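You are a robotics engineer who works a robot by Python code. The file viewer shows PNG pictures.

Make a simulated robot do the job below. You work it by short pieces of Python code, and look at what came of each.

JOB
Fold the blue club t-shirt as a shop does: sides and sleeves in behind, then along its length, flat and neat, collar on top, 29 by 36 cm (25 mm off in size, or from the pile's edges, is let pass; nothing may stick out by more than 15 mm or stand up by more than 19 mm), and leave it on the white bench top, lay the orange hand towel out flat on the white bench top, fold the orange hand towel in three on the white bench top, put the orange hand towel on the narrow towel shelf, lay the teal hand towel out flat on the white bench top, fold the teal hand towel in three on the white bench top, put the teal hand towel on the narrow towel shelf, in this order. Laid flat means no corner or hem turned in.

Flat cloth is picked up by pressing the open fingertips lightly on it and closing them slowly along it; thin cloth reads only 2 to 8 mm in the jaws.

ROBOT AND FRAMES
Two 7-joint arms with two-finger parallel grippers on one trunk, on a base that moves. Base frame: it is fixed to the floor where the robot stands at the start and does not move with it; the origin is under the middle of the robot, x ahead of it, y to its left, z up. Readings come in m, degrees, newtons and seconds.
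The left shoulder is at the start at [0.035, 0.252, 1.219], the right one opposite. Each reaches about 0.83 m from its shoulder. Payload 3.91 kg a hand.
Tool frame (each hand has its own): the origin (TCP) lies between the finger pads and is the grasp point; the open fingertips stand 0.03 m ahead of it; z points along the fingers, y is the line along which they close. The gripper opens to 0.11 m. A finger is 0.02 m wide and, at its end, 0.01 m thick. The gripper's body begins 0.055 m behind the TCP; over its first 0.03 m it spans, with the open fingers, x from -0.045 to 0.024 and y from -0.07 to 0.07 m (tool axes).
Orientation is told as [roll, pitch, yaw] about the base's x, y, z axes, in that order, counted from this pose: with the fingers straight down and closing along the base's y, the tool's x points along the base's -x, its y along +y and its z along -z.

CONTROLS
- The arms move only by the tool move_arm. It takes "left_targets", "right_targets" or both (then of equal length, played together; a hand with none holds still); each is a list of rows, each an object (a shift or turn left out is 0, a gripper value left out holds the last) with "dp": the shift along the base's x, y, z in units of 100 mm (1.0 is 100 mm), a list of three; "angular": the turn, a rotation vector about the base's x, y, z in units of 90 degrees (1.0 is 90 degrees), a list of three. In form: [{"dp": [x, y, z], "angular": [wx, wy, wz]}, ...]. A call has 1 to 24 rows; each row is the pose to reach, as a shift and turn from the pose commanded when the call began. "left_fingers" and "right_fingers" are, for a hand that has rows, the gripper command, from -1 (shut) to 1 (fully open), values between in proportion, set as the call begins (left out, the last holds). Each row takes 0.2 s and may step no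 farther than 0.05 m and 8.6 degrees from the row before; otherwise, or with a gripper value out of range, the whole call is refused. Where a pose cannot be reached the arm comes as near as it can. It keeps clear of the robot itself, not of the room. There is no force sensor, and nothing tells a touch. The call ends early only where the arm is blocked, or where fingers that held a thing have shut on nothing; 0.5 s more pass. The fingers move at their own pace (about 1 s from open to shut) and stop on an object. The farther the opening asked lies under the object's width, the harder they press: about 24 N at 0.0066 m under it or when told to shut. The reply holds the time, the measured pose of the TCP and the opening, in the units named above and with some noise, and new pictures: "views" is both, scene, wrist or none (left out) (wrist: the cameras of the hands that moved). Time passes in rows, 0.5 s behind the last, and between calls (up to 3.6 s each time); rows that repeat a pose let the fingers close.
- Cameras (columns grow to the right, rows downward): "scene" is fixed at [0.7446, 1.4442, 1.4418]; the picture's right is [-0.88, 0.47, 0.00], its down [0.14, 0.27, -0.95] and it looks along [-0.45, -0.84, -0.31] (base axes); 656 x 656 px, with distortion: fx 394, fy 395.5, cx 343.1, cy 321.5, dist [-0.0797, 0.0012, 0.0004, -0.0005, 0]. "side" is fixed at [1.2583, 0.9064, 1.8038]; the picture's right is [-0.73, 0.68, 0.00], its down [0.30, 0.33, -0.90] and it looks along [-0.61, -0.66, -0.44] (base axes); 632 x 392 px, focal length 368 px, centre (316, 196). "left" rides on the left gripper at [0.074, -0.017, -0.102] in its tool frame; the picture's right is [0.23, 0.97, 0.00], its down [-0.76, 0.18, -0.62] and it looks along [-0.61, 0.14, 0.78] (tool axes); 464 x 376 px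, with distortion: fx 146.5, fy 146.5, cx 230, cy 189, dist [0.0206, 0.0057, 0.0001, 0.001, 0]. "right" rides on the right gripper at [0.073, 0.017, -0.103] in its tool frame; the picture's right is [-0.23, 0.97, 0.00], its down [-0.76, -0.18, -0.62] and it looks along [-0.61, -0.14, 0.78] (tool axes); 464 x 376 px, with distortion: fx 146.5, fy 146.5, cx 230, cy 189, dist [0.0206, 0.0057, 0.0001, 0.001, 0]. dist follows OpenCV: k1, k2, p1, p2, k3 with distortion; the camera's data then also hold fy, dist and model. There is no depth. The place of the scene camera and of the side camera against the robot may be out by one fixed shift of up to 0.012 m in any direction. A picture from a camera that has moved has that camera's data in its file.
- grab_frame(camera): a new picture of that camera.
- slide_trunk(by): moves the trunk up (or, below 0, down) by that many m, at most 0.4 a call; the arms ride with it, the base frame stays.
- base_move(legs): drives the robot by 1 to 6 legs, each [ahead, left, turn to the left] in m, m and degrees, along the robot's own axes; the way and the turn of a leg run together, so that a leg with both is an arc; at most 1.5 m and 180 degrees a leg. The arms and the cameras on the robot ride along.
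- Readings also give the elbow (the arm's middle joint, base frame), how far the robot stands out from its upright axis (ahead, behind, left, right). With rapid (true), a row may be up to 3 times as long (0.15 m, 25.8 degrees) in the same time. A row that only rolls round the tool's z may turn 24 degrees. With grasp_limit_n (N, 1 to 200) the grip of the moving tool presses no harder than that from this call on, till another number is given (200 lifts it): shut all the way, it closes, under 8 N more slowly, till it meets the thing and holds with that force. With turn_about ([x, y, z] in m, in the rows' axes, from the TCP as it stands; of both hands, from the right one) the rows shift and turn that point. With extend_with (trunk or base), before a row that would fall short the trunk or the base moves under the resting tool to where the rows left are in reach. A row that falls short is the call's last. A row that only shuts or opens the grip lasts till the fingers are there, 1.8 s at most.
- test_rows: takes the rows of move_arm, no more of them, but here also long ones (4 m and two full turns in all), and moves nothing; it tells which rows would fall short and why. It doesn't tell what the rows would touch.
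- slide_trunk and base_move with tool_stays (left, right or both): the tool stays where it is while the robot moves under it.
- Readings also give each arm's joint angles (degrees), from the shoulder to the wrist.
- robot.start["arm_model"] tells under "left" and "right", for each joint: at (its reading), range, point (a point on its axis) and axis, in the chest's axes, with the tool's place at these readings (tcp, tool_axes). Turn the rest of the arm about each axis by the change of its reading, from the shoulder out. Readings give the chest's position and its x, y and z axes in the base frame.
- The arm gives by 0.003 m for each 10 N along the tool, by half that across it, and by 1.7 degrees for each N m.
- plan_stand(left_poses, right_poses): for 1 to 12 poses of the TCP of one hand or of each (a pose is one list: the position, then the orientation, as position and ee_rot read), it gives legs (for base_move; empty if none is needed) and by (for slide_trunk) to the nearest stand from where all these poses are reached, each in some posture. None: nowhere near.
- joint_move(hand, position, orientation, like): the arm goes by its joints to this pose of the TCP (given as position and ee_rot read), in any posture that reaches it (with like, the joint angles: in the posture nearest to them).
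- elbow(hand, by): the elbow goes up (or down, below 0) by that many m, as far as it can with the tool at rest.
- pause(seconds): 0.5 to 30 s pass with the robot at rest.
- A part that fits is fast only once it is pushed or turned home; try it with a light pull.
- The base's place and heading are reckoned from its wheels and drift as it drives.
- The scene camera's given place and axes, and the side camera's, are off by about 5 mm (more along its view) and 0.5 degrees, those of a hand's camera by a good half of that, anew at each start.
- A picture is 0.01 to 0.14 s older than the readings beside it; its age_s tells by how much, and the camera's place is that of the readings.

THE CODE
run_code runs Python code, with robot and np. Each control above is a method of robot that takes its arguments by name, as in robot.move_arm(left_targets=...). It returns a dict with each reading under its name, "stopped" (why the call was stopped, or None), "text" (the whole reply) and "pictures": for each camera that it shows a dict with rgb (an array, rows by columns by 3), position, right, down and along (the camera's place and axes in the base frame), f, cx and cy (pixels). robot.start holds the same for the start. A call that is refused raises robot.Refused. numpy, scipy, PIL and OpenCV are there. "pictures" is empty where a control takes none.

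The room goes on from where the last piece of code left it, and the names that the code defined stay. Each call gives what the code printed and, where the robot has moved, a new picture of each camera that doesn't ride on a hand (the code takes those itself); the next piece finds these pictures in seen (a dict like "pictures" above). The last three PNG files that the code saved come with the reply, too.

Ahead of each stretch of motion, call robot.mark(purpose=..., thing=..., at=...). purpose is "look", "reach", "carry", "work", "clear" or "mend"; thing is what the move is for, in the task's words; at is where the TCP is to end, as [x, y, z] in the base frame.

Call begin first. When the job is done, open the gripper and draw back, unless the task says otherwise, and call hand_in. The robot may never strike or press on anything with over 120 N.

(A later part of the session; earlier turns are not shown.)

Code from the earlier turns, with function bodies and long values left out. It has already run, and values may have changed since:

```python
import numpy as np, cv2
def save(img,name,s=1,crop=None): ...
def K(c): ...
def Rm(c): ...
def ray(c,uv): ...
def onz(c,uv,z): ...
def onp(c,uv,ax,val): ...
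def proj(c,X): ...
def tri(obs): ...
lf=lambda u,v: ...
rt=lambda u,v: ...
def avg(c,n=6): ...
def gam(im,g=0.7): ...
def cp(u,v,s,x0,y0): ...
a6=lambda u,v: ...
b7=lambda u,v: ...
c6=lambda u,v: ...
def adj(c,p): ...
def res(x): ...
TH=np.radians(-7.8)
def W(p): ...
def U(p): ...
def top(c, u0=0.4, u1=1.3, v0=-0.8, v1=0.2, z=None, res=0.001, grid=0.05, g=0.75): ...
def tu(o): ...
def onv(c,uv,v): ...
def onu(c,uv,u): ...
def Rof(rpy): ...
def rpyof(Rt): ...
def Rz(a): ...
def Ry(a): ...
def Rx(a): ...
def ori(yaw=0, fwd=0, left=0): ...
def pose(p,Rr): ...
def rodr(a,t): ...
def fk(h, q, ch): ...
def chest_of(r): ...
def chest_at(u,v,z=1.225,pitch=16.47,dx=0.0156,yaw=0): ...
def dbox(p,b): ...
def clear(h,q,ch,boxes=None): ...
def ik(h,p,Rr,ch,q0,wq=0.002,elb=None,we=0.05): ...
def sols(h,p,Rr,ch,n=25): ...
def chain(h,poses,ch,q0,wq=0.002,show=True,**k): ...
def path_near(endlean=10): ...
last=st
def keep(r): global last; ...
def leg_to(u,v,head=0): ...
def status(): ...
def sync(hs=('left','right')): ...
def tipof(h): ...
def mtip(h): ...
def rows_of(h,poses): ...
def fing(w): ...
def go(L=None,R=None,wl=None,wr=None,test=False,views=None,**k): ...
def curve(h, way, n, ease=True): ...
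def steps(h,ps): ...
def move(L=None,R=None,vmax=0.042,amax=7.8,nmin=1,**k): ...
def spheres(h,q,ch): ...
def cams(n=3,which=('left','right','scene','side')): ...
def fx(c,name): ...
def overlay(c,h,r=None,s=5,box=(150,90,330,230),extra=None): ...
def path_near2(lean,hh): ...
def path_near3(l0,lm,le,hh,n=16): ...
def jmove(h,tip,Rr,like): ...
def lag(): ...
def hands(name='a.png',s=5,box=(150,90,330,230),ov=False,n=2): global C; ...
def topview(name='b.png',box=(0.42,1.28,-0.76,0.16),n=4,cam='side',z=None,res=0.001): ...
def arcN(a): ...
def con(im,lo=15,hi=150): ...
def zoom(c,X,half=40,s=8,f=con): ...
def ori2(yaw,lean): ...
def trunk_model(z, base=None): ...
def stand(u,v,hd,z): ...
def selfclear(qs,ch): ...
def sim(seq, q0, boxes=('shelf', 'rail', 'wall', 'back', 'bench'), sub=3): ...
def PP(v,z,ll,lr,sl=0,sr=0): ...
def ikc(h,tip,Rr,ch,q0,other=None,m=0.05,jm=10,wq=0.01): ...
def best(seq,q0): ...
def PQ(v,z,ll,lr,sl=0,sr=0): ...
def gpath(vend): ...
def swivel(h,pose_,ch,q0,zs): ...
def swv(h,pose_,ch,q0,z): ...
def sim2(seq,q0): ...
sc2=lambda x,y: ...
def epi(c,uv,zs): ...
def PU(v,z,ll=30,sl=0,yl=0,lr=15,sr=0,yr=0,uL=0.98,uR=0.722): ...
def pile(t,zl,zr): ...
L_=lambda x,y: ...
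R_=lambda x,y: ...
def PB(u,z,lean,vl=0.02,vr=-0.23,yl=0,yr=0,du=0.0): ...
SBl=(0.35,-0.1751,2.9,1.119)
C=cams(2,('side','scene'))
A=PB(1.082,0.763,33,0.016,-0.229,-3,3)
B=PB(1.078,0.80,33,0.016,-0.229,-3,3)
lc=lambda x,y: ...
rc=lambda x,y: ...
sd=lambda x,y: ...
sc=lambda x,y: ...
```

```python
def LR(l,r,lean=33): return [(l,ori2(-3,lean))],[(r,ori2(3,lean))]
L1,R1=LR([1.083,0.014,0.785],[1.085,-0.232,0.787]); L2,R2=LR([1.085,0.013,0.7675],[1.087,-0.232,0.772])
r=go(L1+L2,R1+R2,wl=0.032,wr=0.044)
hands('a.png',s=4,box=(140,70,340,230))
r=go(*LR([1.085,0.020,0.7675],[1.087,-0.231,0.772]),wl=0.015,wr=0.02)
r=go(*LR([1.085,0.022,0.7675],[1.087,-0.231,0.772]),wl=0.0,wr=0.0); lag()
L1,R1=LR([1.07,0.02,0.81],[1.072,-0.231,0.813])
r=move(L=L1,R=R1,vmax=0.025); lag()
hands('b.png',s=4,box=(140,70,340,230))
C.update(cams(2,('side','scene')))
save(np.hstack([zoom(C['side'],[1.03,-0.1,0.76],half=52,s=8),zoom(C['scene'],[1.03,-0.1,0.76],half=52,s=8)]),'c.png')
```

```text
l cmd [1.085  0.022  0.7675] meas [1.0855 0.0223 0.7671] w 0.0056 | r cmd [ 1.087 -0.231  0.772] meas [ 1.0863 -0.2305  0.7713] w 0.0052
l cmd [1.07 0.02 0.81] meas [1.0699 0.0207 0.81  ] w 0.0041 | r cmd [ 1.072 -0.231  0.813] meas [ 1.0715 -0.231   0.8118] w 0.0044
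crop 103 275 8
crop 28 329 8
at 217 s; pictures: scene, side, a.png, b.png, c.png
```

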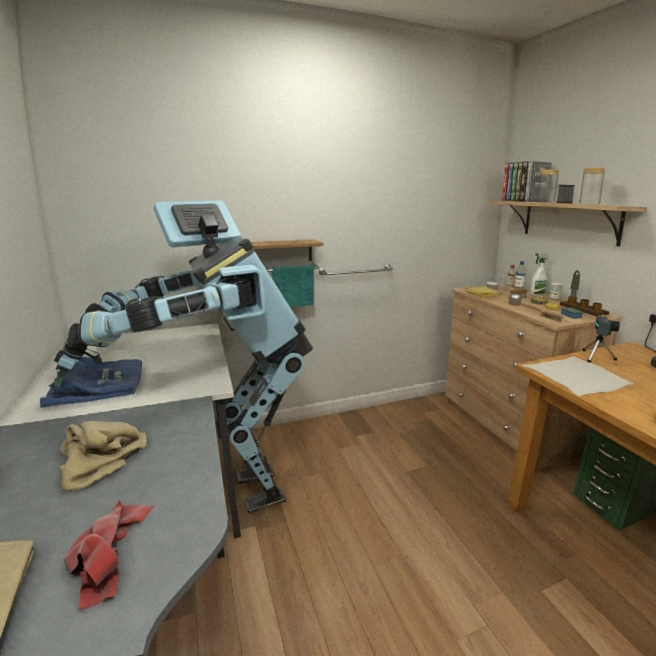

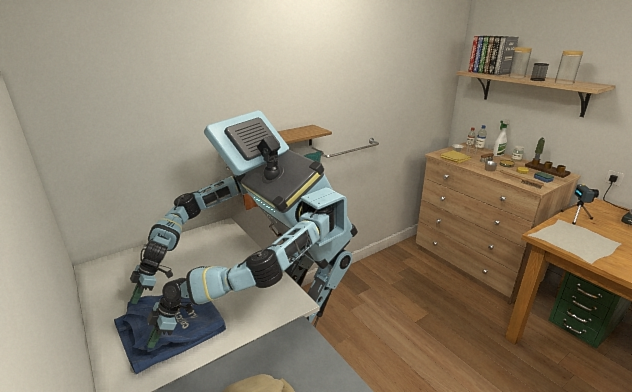

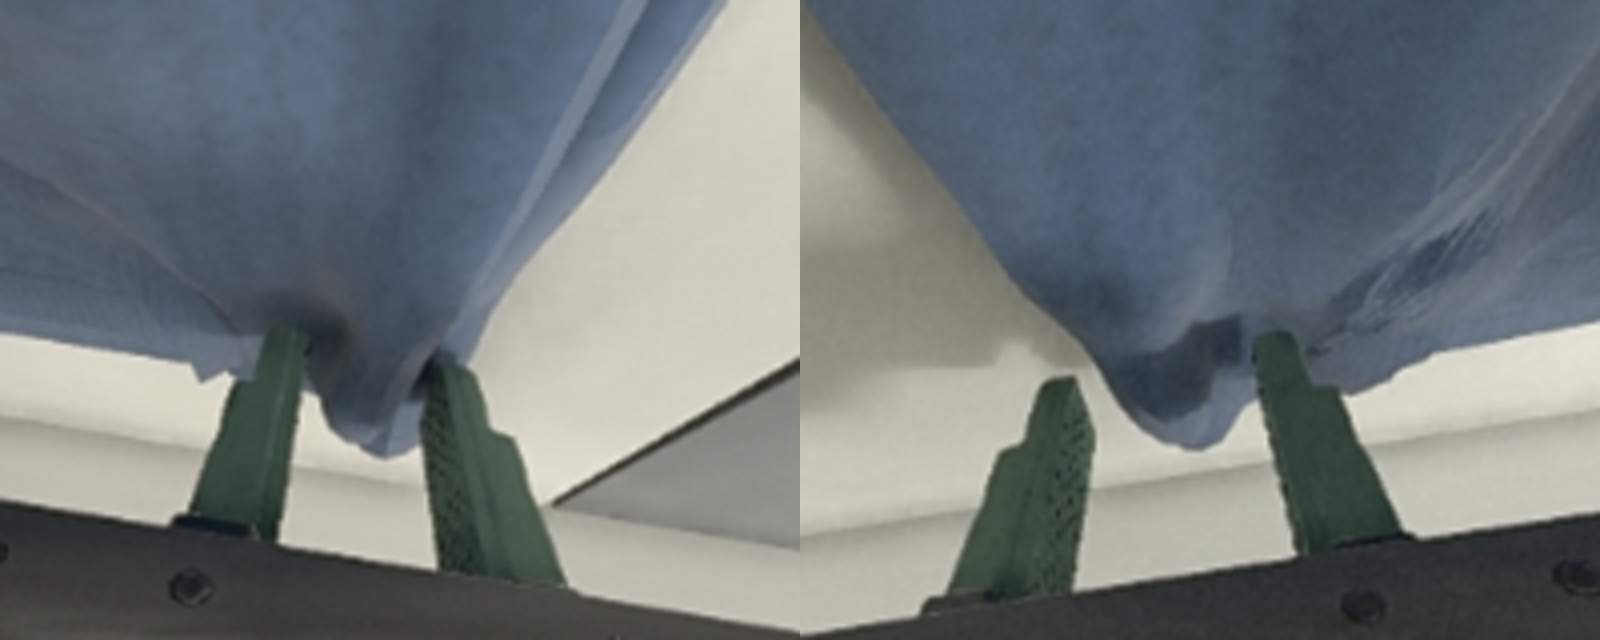

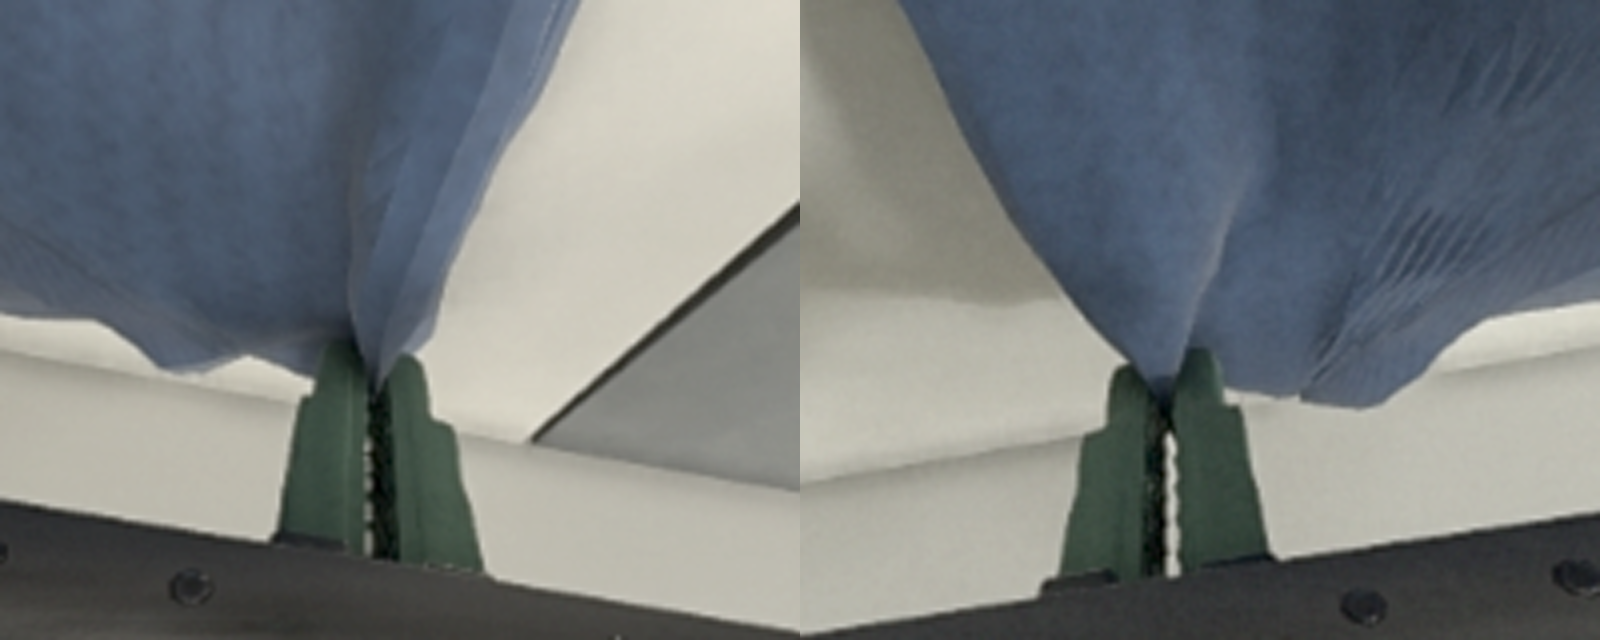

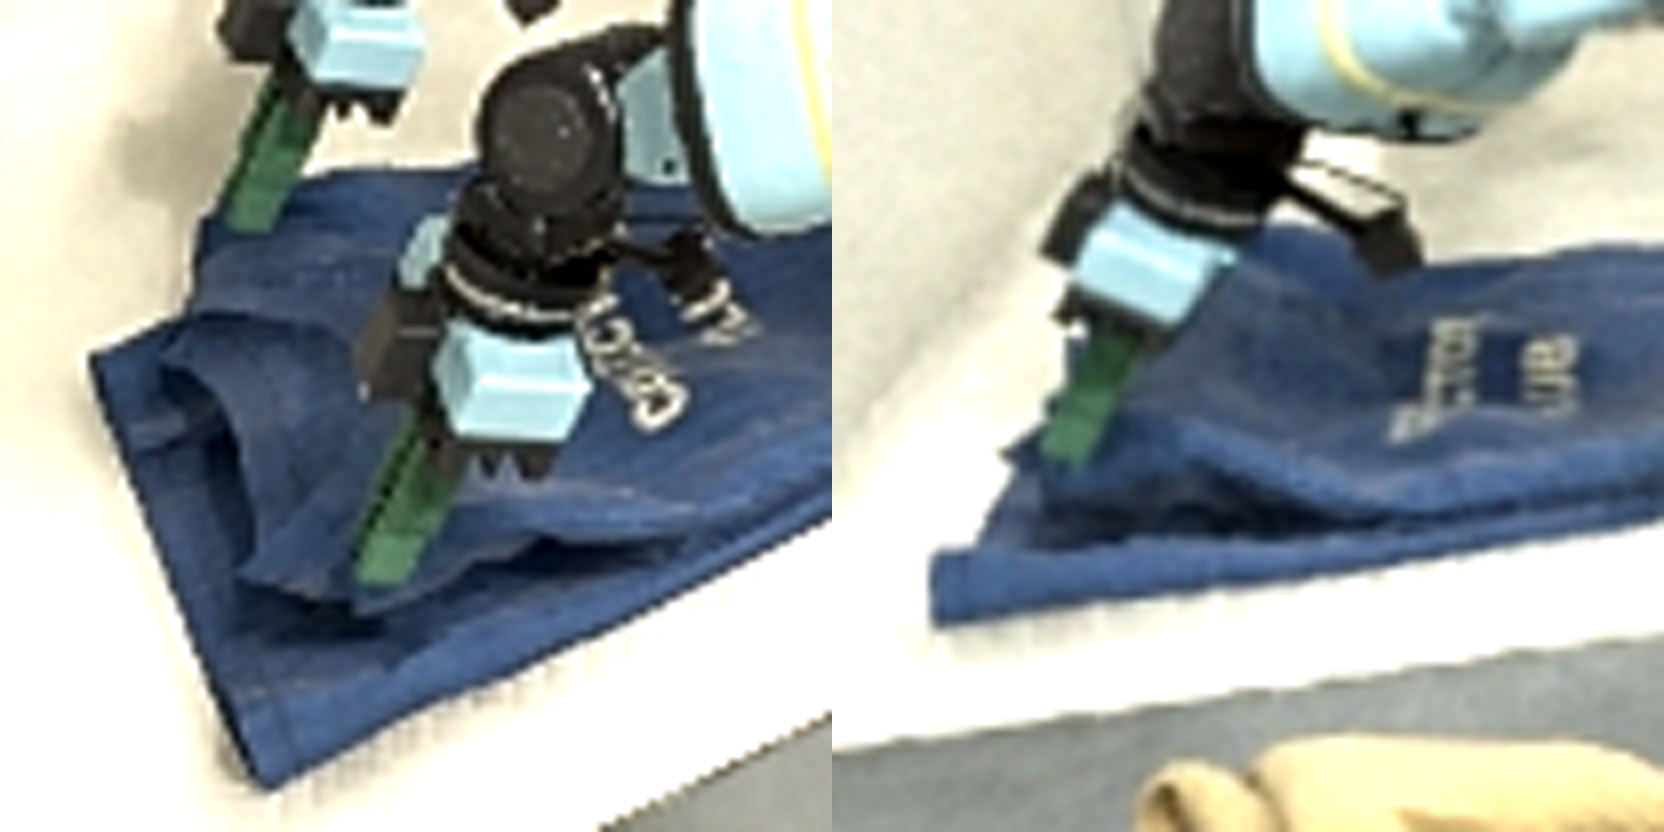

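```python
robot.mark(purpose='mend',thing='blue club t-shirt (open the length fold toward me)',at=list(W([0.52,-0.118,0.79])))
M=PB(1.0,0.885,33,0.019,-0.234,-2,2); A=PB(0.89,0.945,35,0.016,-0.238)
pl=move(L=[M[0],A[0]],R=[M[1],A[1]],plan=True)
ch=chest_of(last); ql=chain('left',pl['left'],ch,last['left_joint angles'],show=False); qr=chain('right',pl['right'],ch,last['right_joint angles'],show=False); print(ql[-1].round(),qr[-1].round())
assert abs(qr[-1][5])<108
r=go(pl['left'],pl['right']); status()
q0={h:last[h+'_joint angles'] for h in('left','right')}
SN=(0.15,-0.065,0,1.119)
q=sim2([(SBl,*A),(SN,*A),(SN,*PB(0.78,0.945,30,0.014,-0.24)),(SN,*PB(0.64,0.86,15,0.01,-0.244)),(SN,*PB(0.51,0.76,0,0.008,-0.246))],q0)
C.update(cams(2,('side','scene')))
save(np.hstack([zoom(C['side'],[0.93,-0.1,0.82],half=70,s=6),zoom(C['scene'],[0.93,-0.1,0.82],half=70,s=6)]),'c.png')
```

```text
[ 135.   43. -105.  121. -118.   73.  -98.] [114.  29. -81. 118.  54. -97.  87.]
t 218.5 base [ 0.35   -0.1752] 2.9 chest [ 0.3998 -0.1718  1.1197] pitch 29.0
left tip [0.8899 0.0169 0.9449] rpy [ -0.2 -35.2  -0.2] w 0.0041 [ 135.   43. -106.  122. -118.   72.  -98.] elb [0.65 0.3  1.17] ('back', 0.376)
right tip [ 0.8895 -0.2377  0.9462] rpy [ -0.  -35.1  -0.1] w 0.0044 [114.  29. -82. 118.  54. -97.  87.] elb [ 0.74 -0.54  1.09] ('shelf', 0.055)
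(0.35, -0.175, 2.9, 1.119) [0.89  0.016 0.945] {}
       l [ 135   43 -106  121 -117   72  -98] e0.000 [0.65 0.3  1.18] r [114  29 -82 118  54 -97  87] e0.000 [ 0.74 -0.54  1.09]
(0.15, -0.065, 0, 1.119) [0.89  0.016 0.945] {}
       l [ 126   13 -102   64 -108   63 -121] e0.000 [0.54 0.23 1.15] r [114  26 -80  72  59 -73  48] e0.000 [ 0.53 -0.43  1.09]
(0.15, -0.065, 0, 1.119) [0.78  0.014 0.945] {'rshelf': 0.031}
       l [ 131   22 -102   92 -108   72 -105] e0.000 [0.53 0.29 1.17] r [114  37 -79  99  62 -84  61] e0.000 [ 0.5  -0.49  1.09]
(0.15, -0.065, 0, 1.119) [0.64 0.01 0.86] {'rshelf': 0.03, 'rrail': 0.01}
       l [ 126   26 -105  112 -103   76  -91] e0.000 [0.53 0.31 1.14] r [106  45 -82 119  68 -89  73] e0.000 [ 0.47 -0.53  1.06]
(0.15, -0.065, 0, 1.119) [0.51  0.008 0.76 ] {'rrail': -0.007}
       l [ 114   25 -111  121 -105   73  -81] e0.000 [0.53 0.3  1.08] r [ 94  48 -90 129  67 -87  82] e0.000 [ 0.44 -0.55  1.01]
crop 110 234 6
crop 34 294 6
at 219 s; pictures: scene, side, c.png
```

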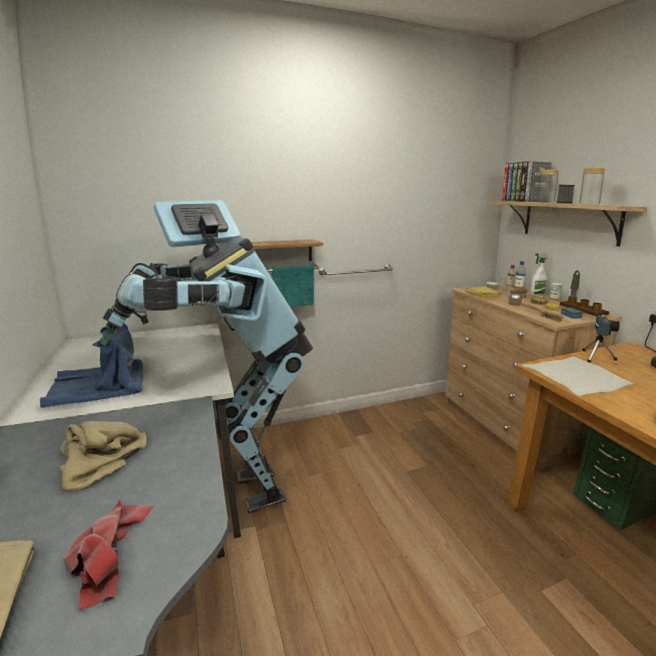

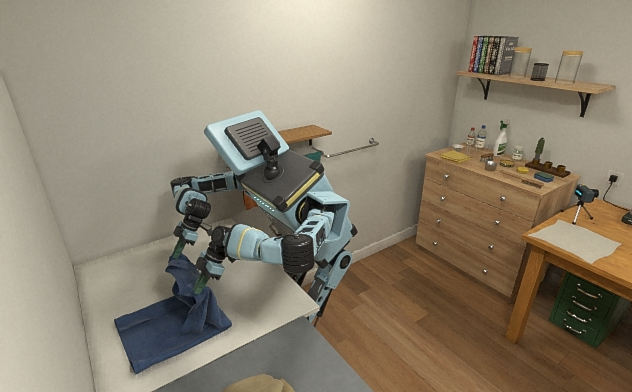

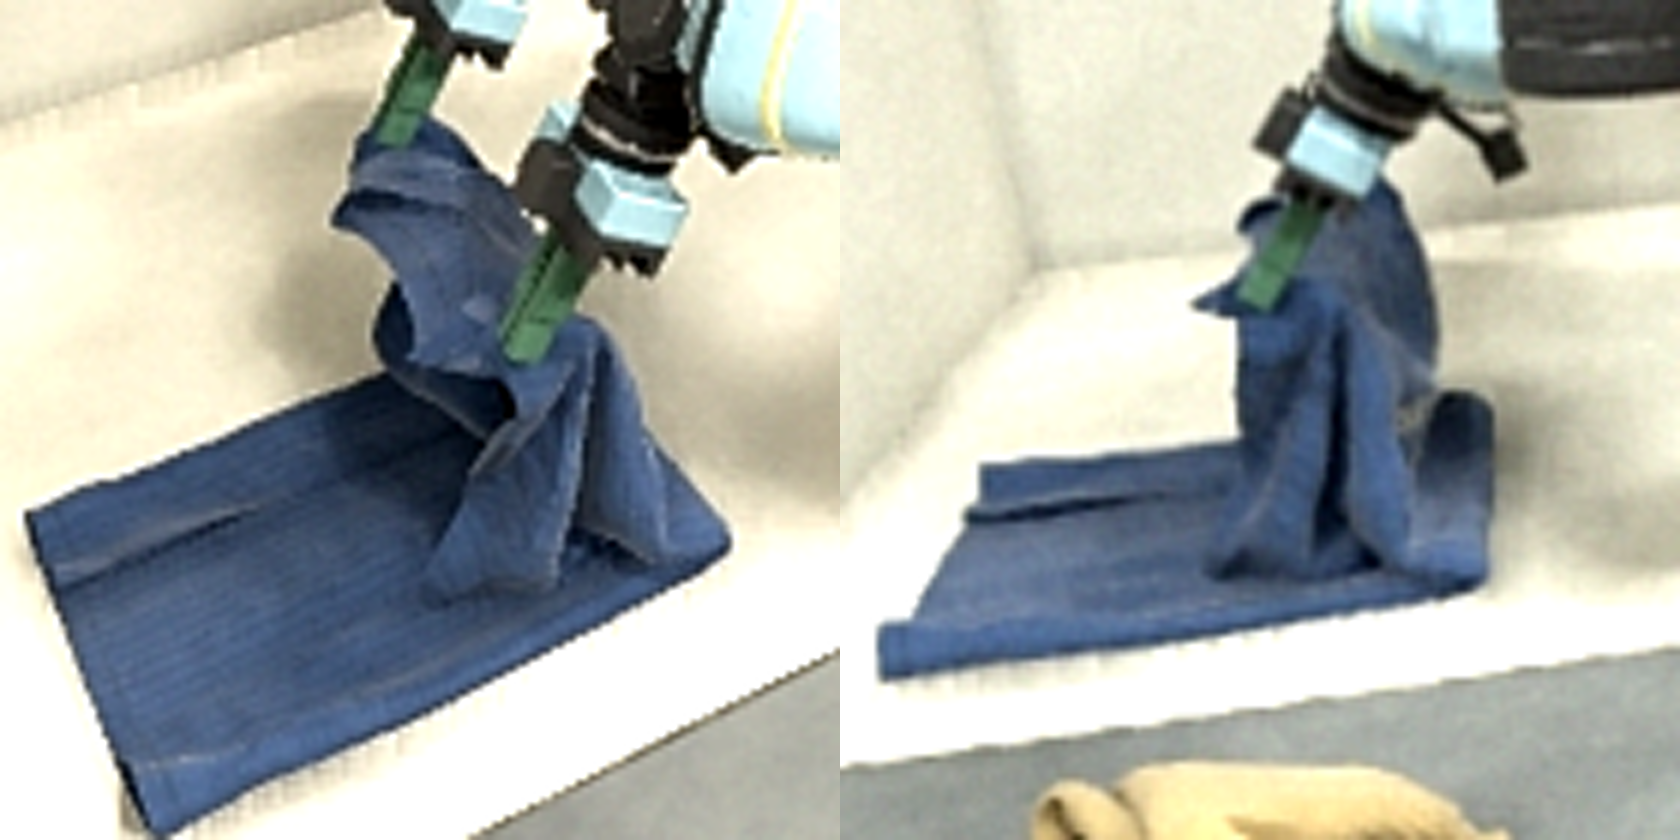

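```python
for SN in[(0.14,0.0,-3,1.119),(0.15,0.02,-6,1.119)]:
  q=sim2([(SBl,*A),(SN,*A),(SN,*PB(0.78,0.945,30,0.014,-0.24)),(SN,*PB(0.64,0.86,15,0.01,-0.244)),(SN,*PB(0.51,0.76,0,0.008,-0.246))],q0); print()
```

```text
(0.35, -0.175, 2.9, 1.119) [0.89  0.016 0.945] {}
       l [ 135   43 -106  121 -117   72  -98] e0.000 [0.65 0.3  1.18] r [114  29 -82 118  54 -97  87] e0.000 [ 0.74 -0.54  1.09]
(0.14, 0.0, -3, 1.119) [0.89  0.016 0.945] {}
       l [ 125    6 -101   57 -108   65 -120] e0.000 [0.55 0.24 1.15] r [114  26 -79  65  62 -69  38] e0.000 [ 0.5  -0.39  1.09]
(0.14, 0.0, -3, 1.119) [0.78  0.014 0.945] {}
       l [ 130   16 -102   86 -108   74 -103] e0.000 [0.54 0.29 1.17] r [114  40 -79  95  64 -80  52] e0.000 [ 0.46 -0.46  1.09]
(0.14, 0.0, -3, 1.119) [0.64 0.01 0.86] {'rrail': 0.036}
       l [ 124   19 -103  105 -103   78  -88] e0.000 [0.55 0.31 1.14] r [106  50 -82 116  69 -86  62] e0.000 [ 0.41 -0.5   1.06]
(0.14, 0.0, -3, 1.119) [0.51  0.008 0.76 ] {'rrail': 0.017}
       l [ 113   17 -108  114 -103   74  -77] e0.000 [0.55 0.3  1.07] r [ 95  55 -89 127  69 -84  70] e0.000 [ 0.38 -0.52  1.03]

(0.35, -0.175, 2.9, 1.119) [0.89  0.016 0.945] {}
       l [ 135   43 -106  121 -117   72  -98] e0.000 [0.65 0.3  1.18] r [114  29 -82 118  54 -97  87] e0.000 [ 0.74 -0.54  1.09]
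(0.15, 0.02, -6, 1.119) [0.89  0.016 0.945] {}
       l [ 126   10 -102   63 -109   67 -114] e0.000 [0.57 0.26 1.15] r [114  24 -78  64  63 -68  36] e0.000 [ 0.49 -0.38  1.09]
(0.15, 0.02, -6, 1.119) [0.78  0.014 0.945] {}
       l [ 131   18 -102   90 -108   76  -98] e0.000 [0.57 0.3  1.17] r [113  38 -78  94  64 -79  49] e0.000 [ 0.45 -0.45  1.09]
(0.15, 0.02, -6, 1.119) [0.64 0.01 0.86] {}
       l [ 125   19 -103  108 -103   79  -83] e0.000 [0.57 0.31 1.14] r [107  49 -82 115  70 -85  60] e0.000 [ 0.4  -0.49  1.06]
(0.15, 0.02, -6, 1.119) [0.51  0.008 0.76 ] {'rrail': 0.026}
       l [ 112   17 -108  116 -104   75  -72] e0.000 [0.57 0.3  1.07] r [ 96  55 -89 126  69 -84  66] e0.000 [ 0.36 -0.51  1.03]
at 219 s; pictures: none, as the robot has not moved
```

```python
def legs_to(pts):
    x,y,hd=last['robot x, y, heading']; out=[]
    for u,v,head in pts:
        T=W([u,v,0]); d=np.array([T[0]-x,T[1]-y,0]); turn=head+np.degrees(TH)-hd
        a=np.radians(turn)/2; k=a/np.sin(a) if abs(a)>1e-6 else 1
        l=Rz(-hd-turn/2)@d*k; out.append([float(l[0]),float(l[1]),float(turn)]); x,y,hd=T[0],T[1],hd+turn
    return out
r=keep(robot.base_move(legs=legs_to([(0.26,-0.135,0),(0.14,0.0,-4)]),tool_stays='both')); sync(); status()
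assert not r.get('stopped')
r=keep(robot.elbow(hand='right',by=-0.08)); status()
WP=[PB(0.78,0.95,30,0.014,-0.24),PB(0.65,0.87,18,0.011,-0.243),PB(0.53,0.785,6,0.008,-0.246)]
pl=move(L=[w[0] for w in WP],R=[w[1] for w in WP],plan=True)
ch=chest_of(last); ql=chain('left',pl['left'][::2]+pl['left'][-1:],ch,last['left_joint angles']); qr=chain('right',pl['right'][::2]+pl['right'][-1:],ch,last['right_joint angles'])
print([selfclear({'left':a,'right':b},ch) for a,b in zip(ql,qr)][-1])
```

```text
t 226.2 base [ 0.1407 -0.0018] -3.6 chest [ 0.1949 -0.0023  1.119 ] pitch 29.1
left tip [0.8951 0.0205 0.9448] rpy [  0.  -35.1  -0. ] w 0.0041 [ 127.    9. -102.   59. -108.   65. -119.] elb [0.56 0.25 1.15] ('back', 0.371)
right tip [ 0.8958 -0.2333  0.9462] rpy [ -0.1 -35.2   0.6] w 0.0044 [115.  24. -79.  64.  62. -68.  38.] elb [ 0.5  -0.39  1.09] ('shelf', 0.113)
t 228.2 base [ 0.1407 -0.0018] -3.6 chest [ 0.1948 -0.0023  1.1189] pitch 29.1
left tip [0.8951 0.0205 0.9449] rpy [  0.  -35.1  -0. ] w 0.0041 [ 127.    9. -102.   59. -108.   65. -119.] elb [0.56 0.25 1.15] ('back', 0.371)
right tip [ 0.8954 -0.2325  0.9462] rpy [  0.  -35.3   0.4] w 0.0044 [ 99.  16. -44.  65.  37. -82.  26.] elb [ 0.5  -0.35  1.02] ('shelf', 0.183)
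l [0.872 0.019 0.947] [ 128.   11. -102.   66. -109.   67. -115.] 0.0 0.0 [0.56 0.26 1.15] ('back', 0.393)
l [0.814 0.015 0.95 ] [ 131.   15. -102.   81. -108.   72. -106.] 0.0 0.0 [0.56 0.29 1.17] ('back', 0.447)
l [0.748 0.013 0.943] [ 132.   18. -102.   94. -106.   77.  -98.] 0.0 0.0 [0.55 0.3  1.18] ('back', 0.505)
l [0.684 0.012 0.897] [ 129.   20. -103.  103. -105.   78.  -90.] 0.0 0.0 [0.55 0.31 1.16] ('shelf', 0.522)
l [0.623 0.01  0.852] [ 125.   19. -104.  111. -105.   78.  -82.] 0.0 0.0 [0.56 0.31 1.14] ('shelf', 0.518)
l [0.569 0.009 0.814] [ 121.   19. -106.  115. -105.   77.  -77.] 0.0 0.0 [0.56 0.31 1.11] ('shelf', 0.519)
l [0.53  0.008 0.785] [ 117.   18. -108.  118. -106.   76.  -73.] 0.0 0.0 [0.56 0.3  1.09] ('shelf', 0.523)
l [0.53  0.008 0.785] [ 117.   18. -108.  118. -106.   76.  -73.] 0.0 0.0 [0.56 0.3  1.09] ('shelf', 0.523)
r [ 0.873 -0.235  0.949] [ 97.  19. -44.  72.  38. -86.  28.] 0.0 0.0 [ 0.5  -0.36  1.01] ('shelf', 0.176)
r [ 0.814 -0.239  0.952] [ 93.  25. -43.  88.  40. -96.  34.] 0.0 0.0 [ 0.48 -0.39  0.99] ('rail', 0.145)
r [ 0.749 -0.241  0.945] [  88.   29.  -41.  101.   45. -105.   40.] 0.0 0.0 [ 0.46 -0.42  0.98] ('rail', 0.12)
r [ 0.685 -0.242  0.899] [  80.   33.  -40.  112.   48. -109.   45.] 0.0 0.0 [ 0.42 -0.44  0.95] ('rail', 0.1)
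r [ 0.623 -0.244  0.854] [  72.   37.  -40.  120.   50. -111.   50.] 0.0 0.0 [ 0.39 -0.45  0.92] ('rail', 0.084)
r [ 0.569 -0.245  0.816] [  65.   40.  -40.  126.   52. -111.   54.] 0.0 0.0 [ 0.36 -0.47  0.91] ('rail', 0.071)
r [ 0.53  -0.246  0.787] [  59.   43.  -41.  130.   52. -110.   56.] 0.0 0.0 [ 0.33 -0.48  0.9 ] ('rail', 0.062)
r [ 0.53  -0.246  0.787] [  59.   43.  -41.  130.   52. -110.   56.] 0.0 0.0 [ 0.33 -0.48  0.9 ] ('rail', 0.062)
{'lchest': 0.084, 'lhead': 0.084, 'rchest': 0.152, 'rhead': 0.13, 'arms': 0.092}
at 229 s; pictures: scene, side
```

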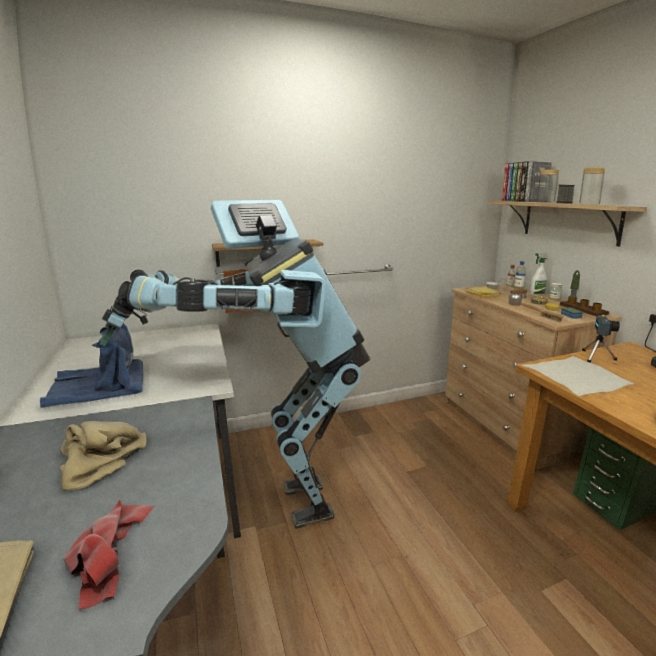

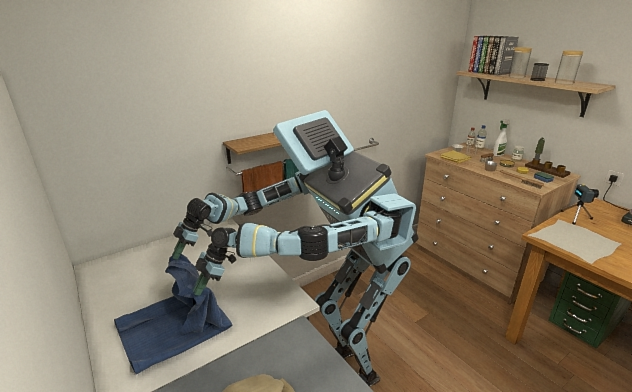

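```python
WP=[PB(0.78,0.95,33,0.017,-0.237),PB(0.65,0.87,27,0.013,-0.241),PB(0.535,0.785,17,0.011,-0.243)]
pl=move(L=[w[0] for w in WP],R=[w[1] for w in WP],plan=True)
ch=chest_of(last); qr=chain('right',pl['right'],ch,last['right_joint angles'],show=False); print(np.array(qr)[:,5].round(),qr[-1].round(),clear('right',qr[-1],ch),selfclear({'right':qr[-1]},ch))
assert np.abs(np.array(qr)[:,5]).max()<109 and qr[-1][3]<141
r=go(pl['left'],pl['right']); status()
C=cams(3)
save(np.hstack([zoom(C['side'],[0.75,-0.1,0.78],half=70,s=6),zoom(C['scene'],[0.75,-0.1,0.78],half=70,s=6)]),'a.png')
save(np.hstack([gam(C['left']['rgb']),gam(C['right']['rgb'])]),'b.png',2)
save(top(C['side'],0.42,1.25,-0.40,0.16,z=0.748,res=0.0007),'c.png')
```

```text
[ -86.  -90.  -94.  -98. -102. -104. -104. -104. -105. -105. -104. -104. -103.] [  56.   46.  -43.  136.   41. -103.   57.] {'shelf': 0.183, 'rail': 0.05, 'wall': 0.19, 'back': 0.7, 'bench': 0.118} {'rchest': 0.135, 'rhead': 0.127}
t 232.2 base [ 0.1407 -0.0018] -3.6 chest [ 0.1949 -0.0024  1.1185] pitch 29.1
left tip [0.5343 0.0105 0.785 ] rpy [ -0.2 -16.8  -0. ] w 0.0041 [ 117.   16. -110.  123. -119.   81.  -64.] elb [0.56 0.29 1.09] ('shelf', 0.527)
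right tip [ 0.5352 -0.2429  0.7864] rpy [ -0.3 -16.8  -0.2] w 0.0044 [  57.   47.  -45.  136.   42. -103.   58.] elb [ 0.31 -0.49  0.9 ] ('rail', 0.048)
crop 156 223 6
crop 83 297 6
at 233 s; pictures: scene, side, a.png, b.png, c.png
```

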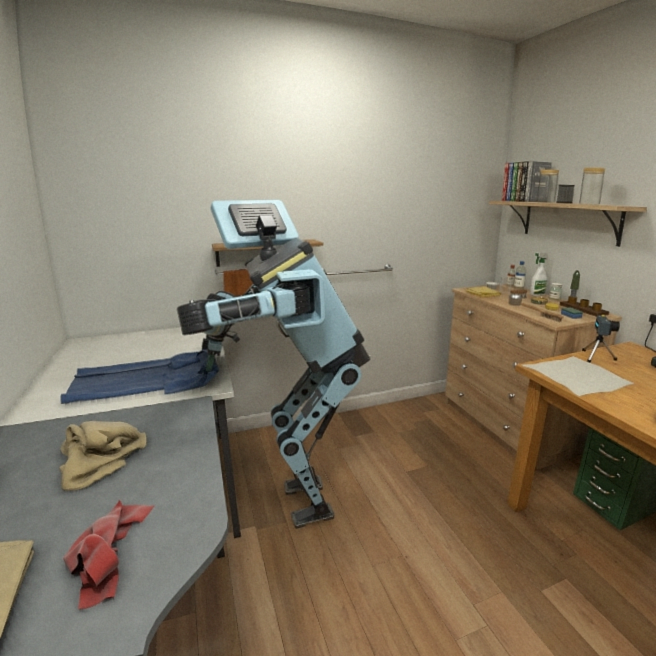

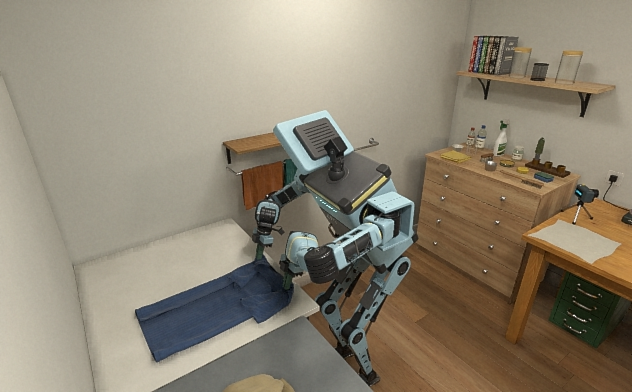

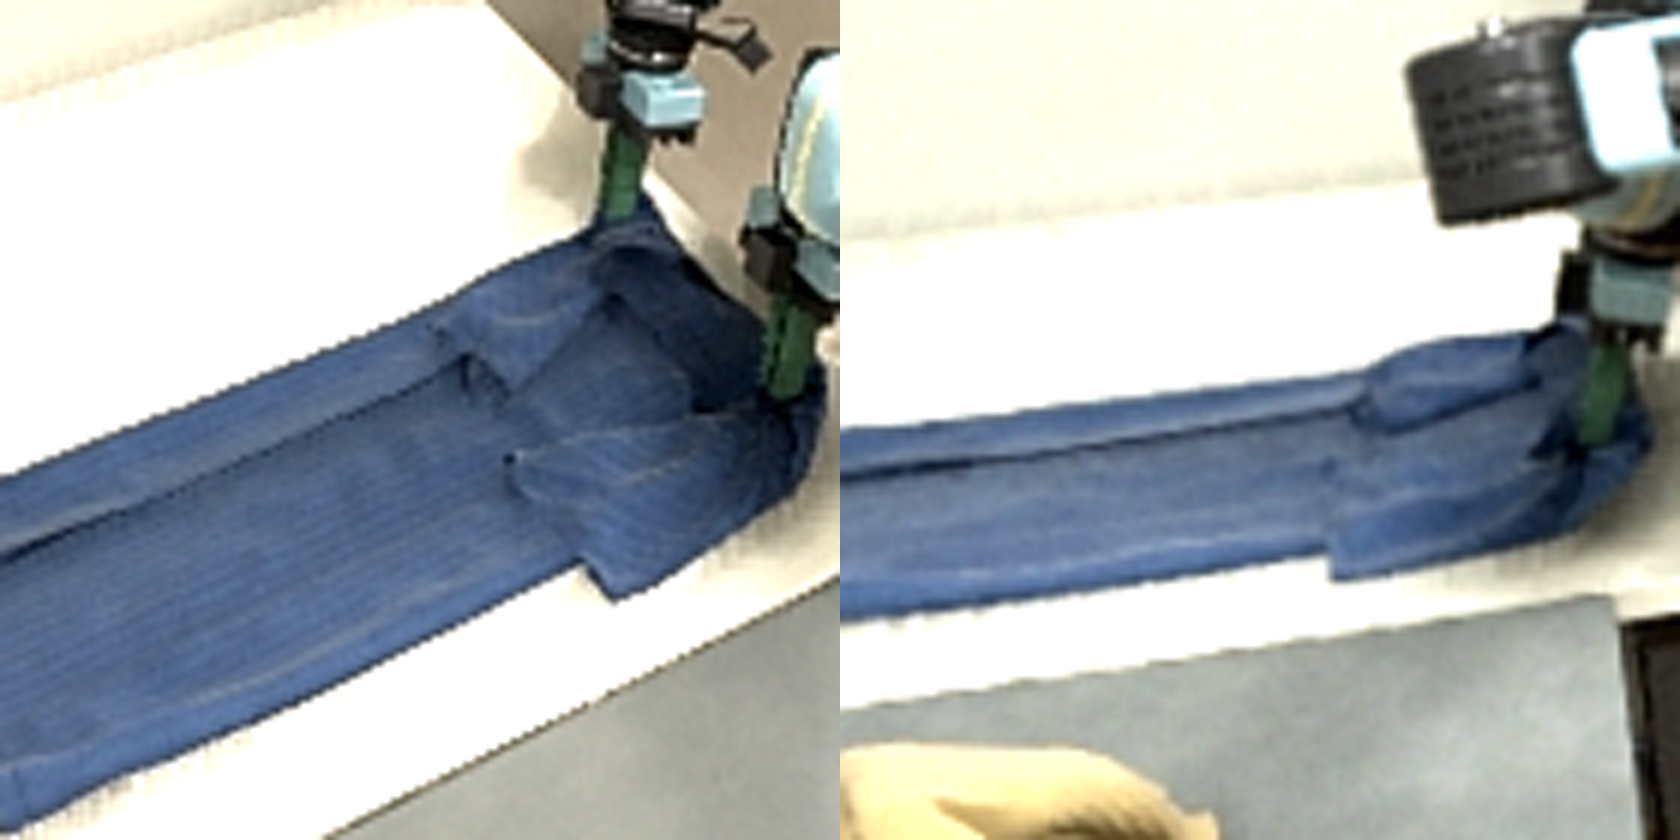

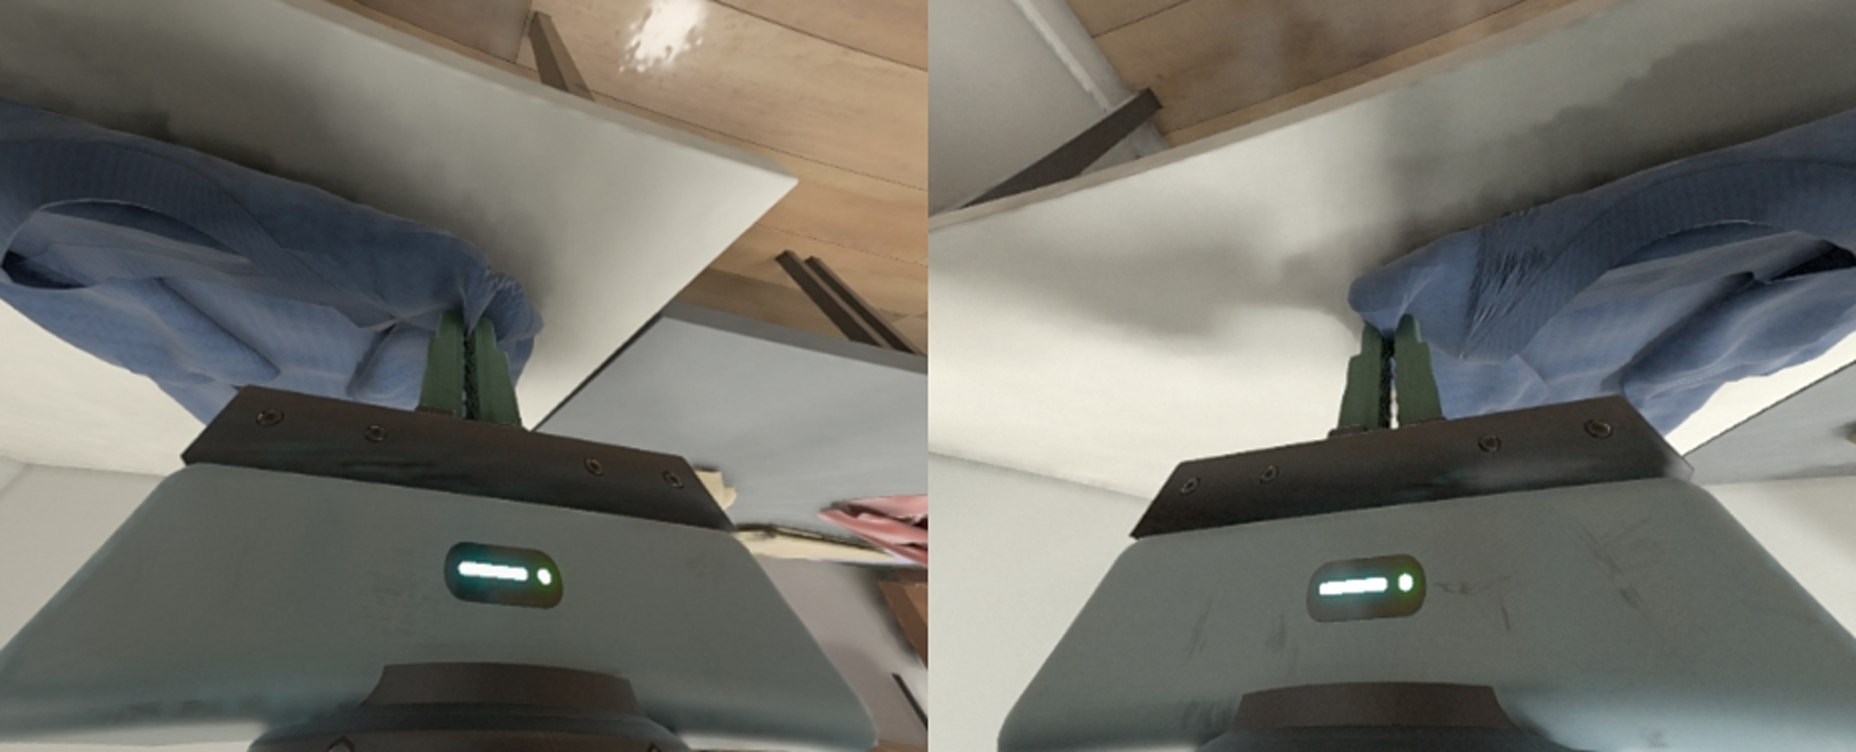

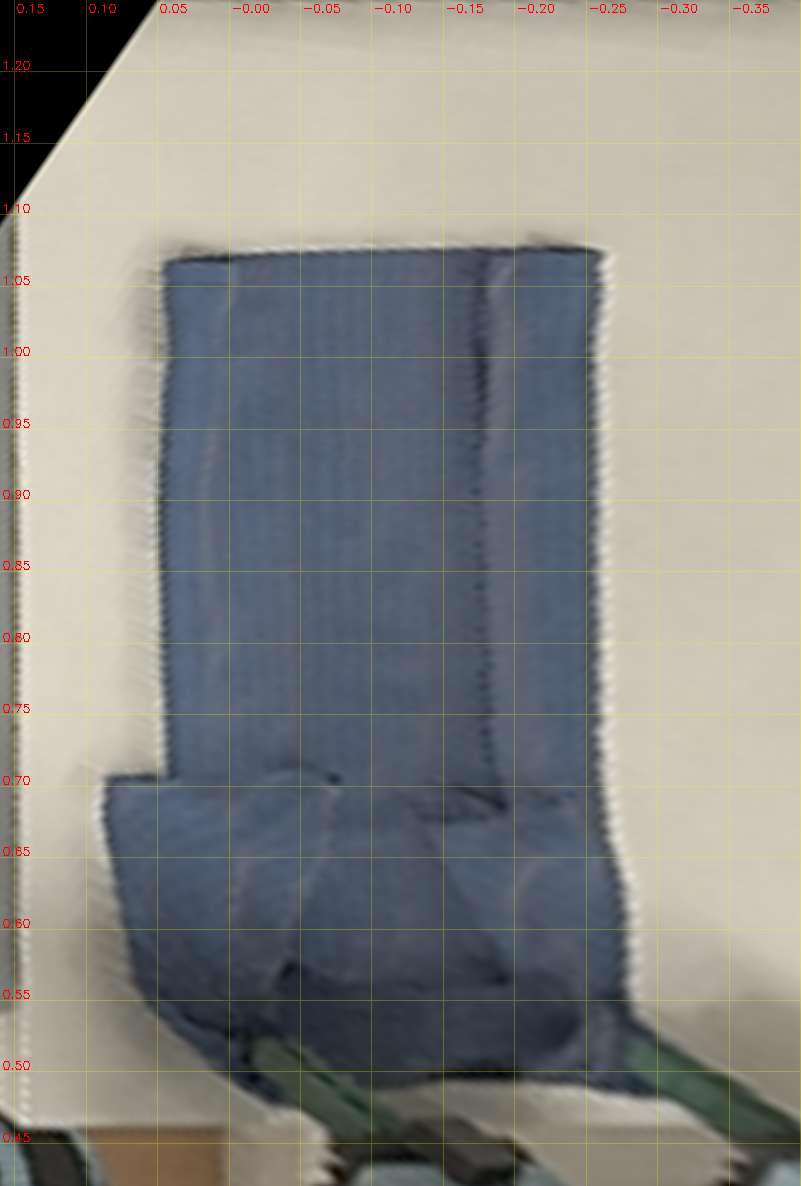

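```python
A=PB(0.54,0.768,15,0.012,-0.244)
r=move(L=[A[0]],R=[A[1]],vmax=0.02)
r=go([A[0]],[A[1]],wl=0.026,wr=0.026)
robot.mark(purpose='mend',thing='blue club t-shirt (slide the strip away from the bench edge)',at=list(W([0.83,-0.11,0.775])))
WP=[PB(0.545,0.81,15,0.012,-0.244),PB(0.66,0.83,22,-0.002,-0.225),PB(0.755,0.785,25,-0.015,-0.207),PB(0.76,0.755,25,-0.015,-0.207)]
pl=move(L=[w[0] for w in WP],R=[w[1] for w in WP],plan=True)
ch=chest_of(last); qr=chain('right',pl['right'],ch,last['right_joint angles'],show=False); ql=chain('left',pl['left'],ch,last['left_joint angles'],show=False); print(np.array(qr)[:,5].round(),qr[-1].round(),ql[-1].round(),selfclear({'right':qr[-1],'left':ql[-1]},ch))
assert np.abs(np.array(qr)[:,5]).max()<110
O=ori2(0,25)
r=go(pl['left']+[([0.76,-0.015,0.747],O),([0.76,-0.015,0.7425],O)],pl['right']+[([0.76,-0.207,0.75],O),([0.76,-0.207,0.746],O)],wl=0.02,wr=0.02); lag()
C=cams(2)
save(np.hstack([zoom(C['side'],[0.70,-0.1,0.78],half=70,s=6),zoom(C['scene'],[0.70,-0.1,0.78],half=70,s=6)]),'a.png')
save(np.hstack([gam(C['left']['rgb']),gam(C['right']['rgb'])]),'b.png',2)
```

```text
[-105. -107. -107. -105. -103. -100.  -95.  -90.  -87.  -84.] [ 75.  26. -51.  89.  34. -84.  41.] [ 114.    9. -110.   78. -118.   64.  -95.] {'rchest': 0.114, 'rhead': 0.204, 'lchest': 0.066, 'lhead': 0.084, 'arms': 0.03}
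l cmd [ 0.76   -0.015   0.7425] meas [ 0.7604 -0.0148  0.7455] w 0.0200 | r cmd [ 0.76  -0.207  0.746] meas [ 0.7605 -0.2061  0.7497] w 0.0192
crop 168 219 6
crop 96 295 6
at 239 s; pictures: scene, side, a.png, b.png
```

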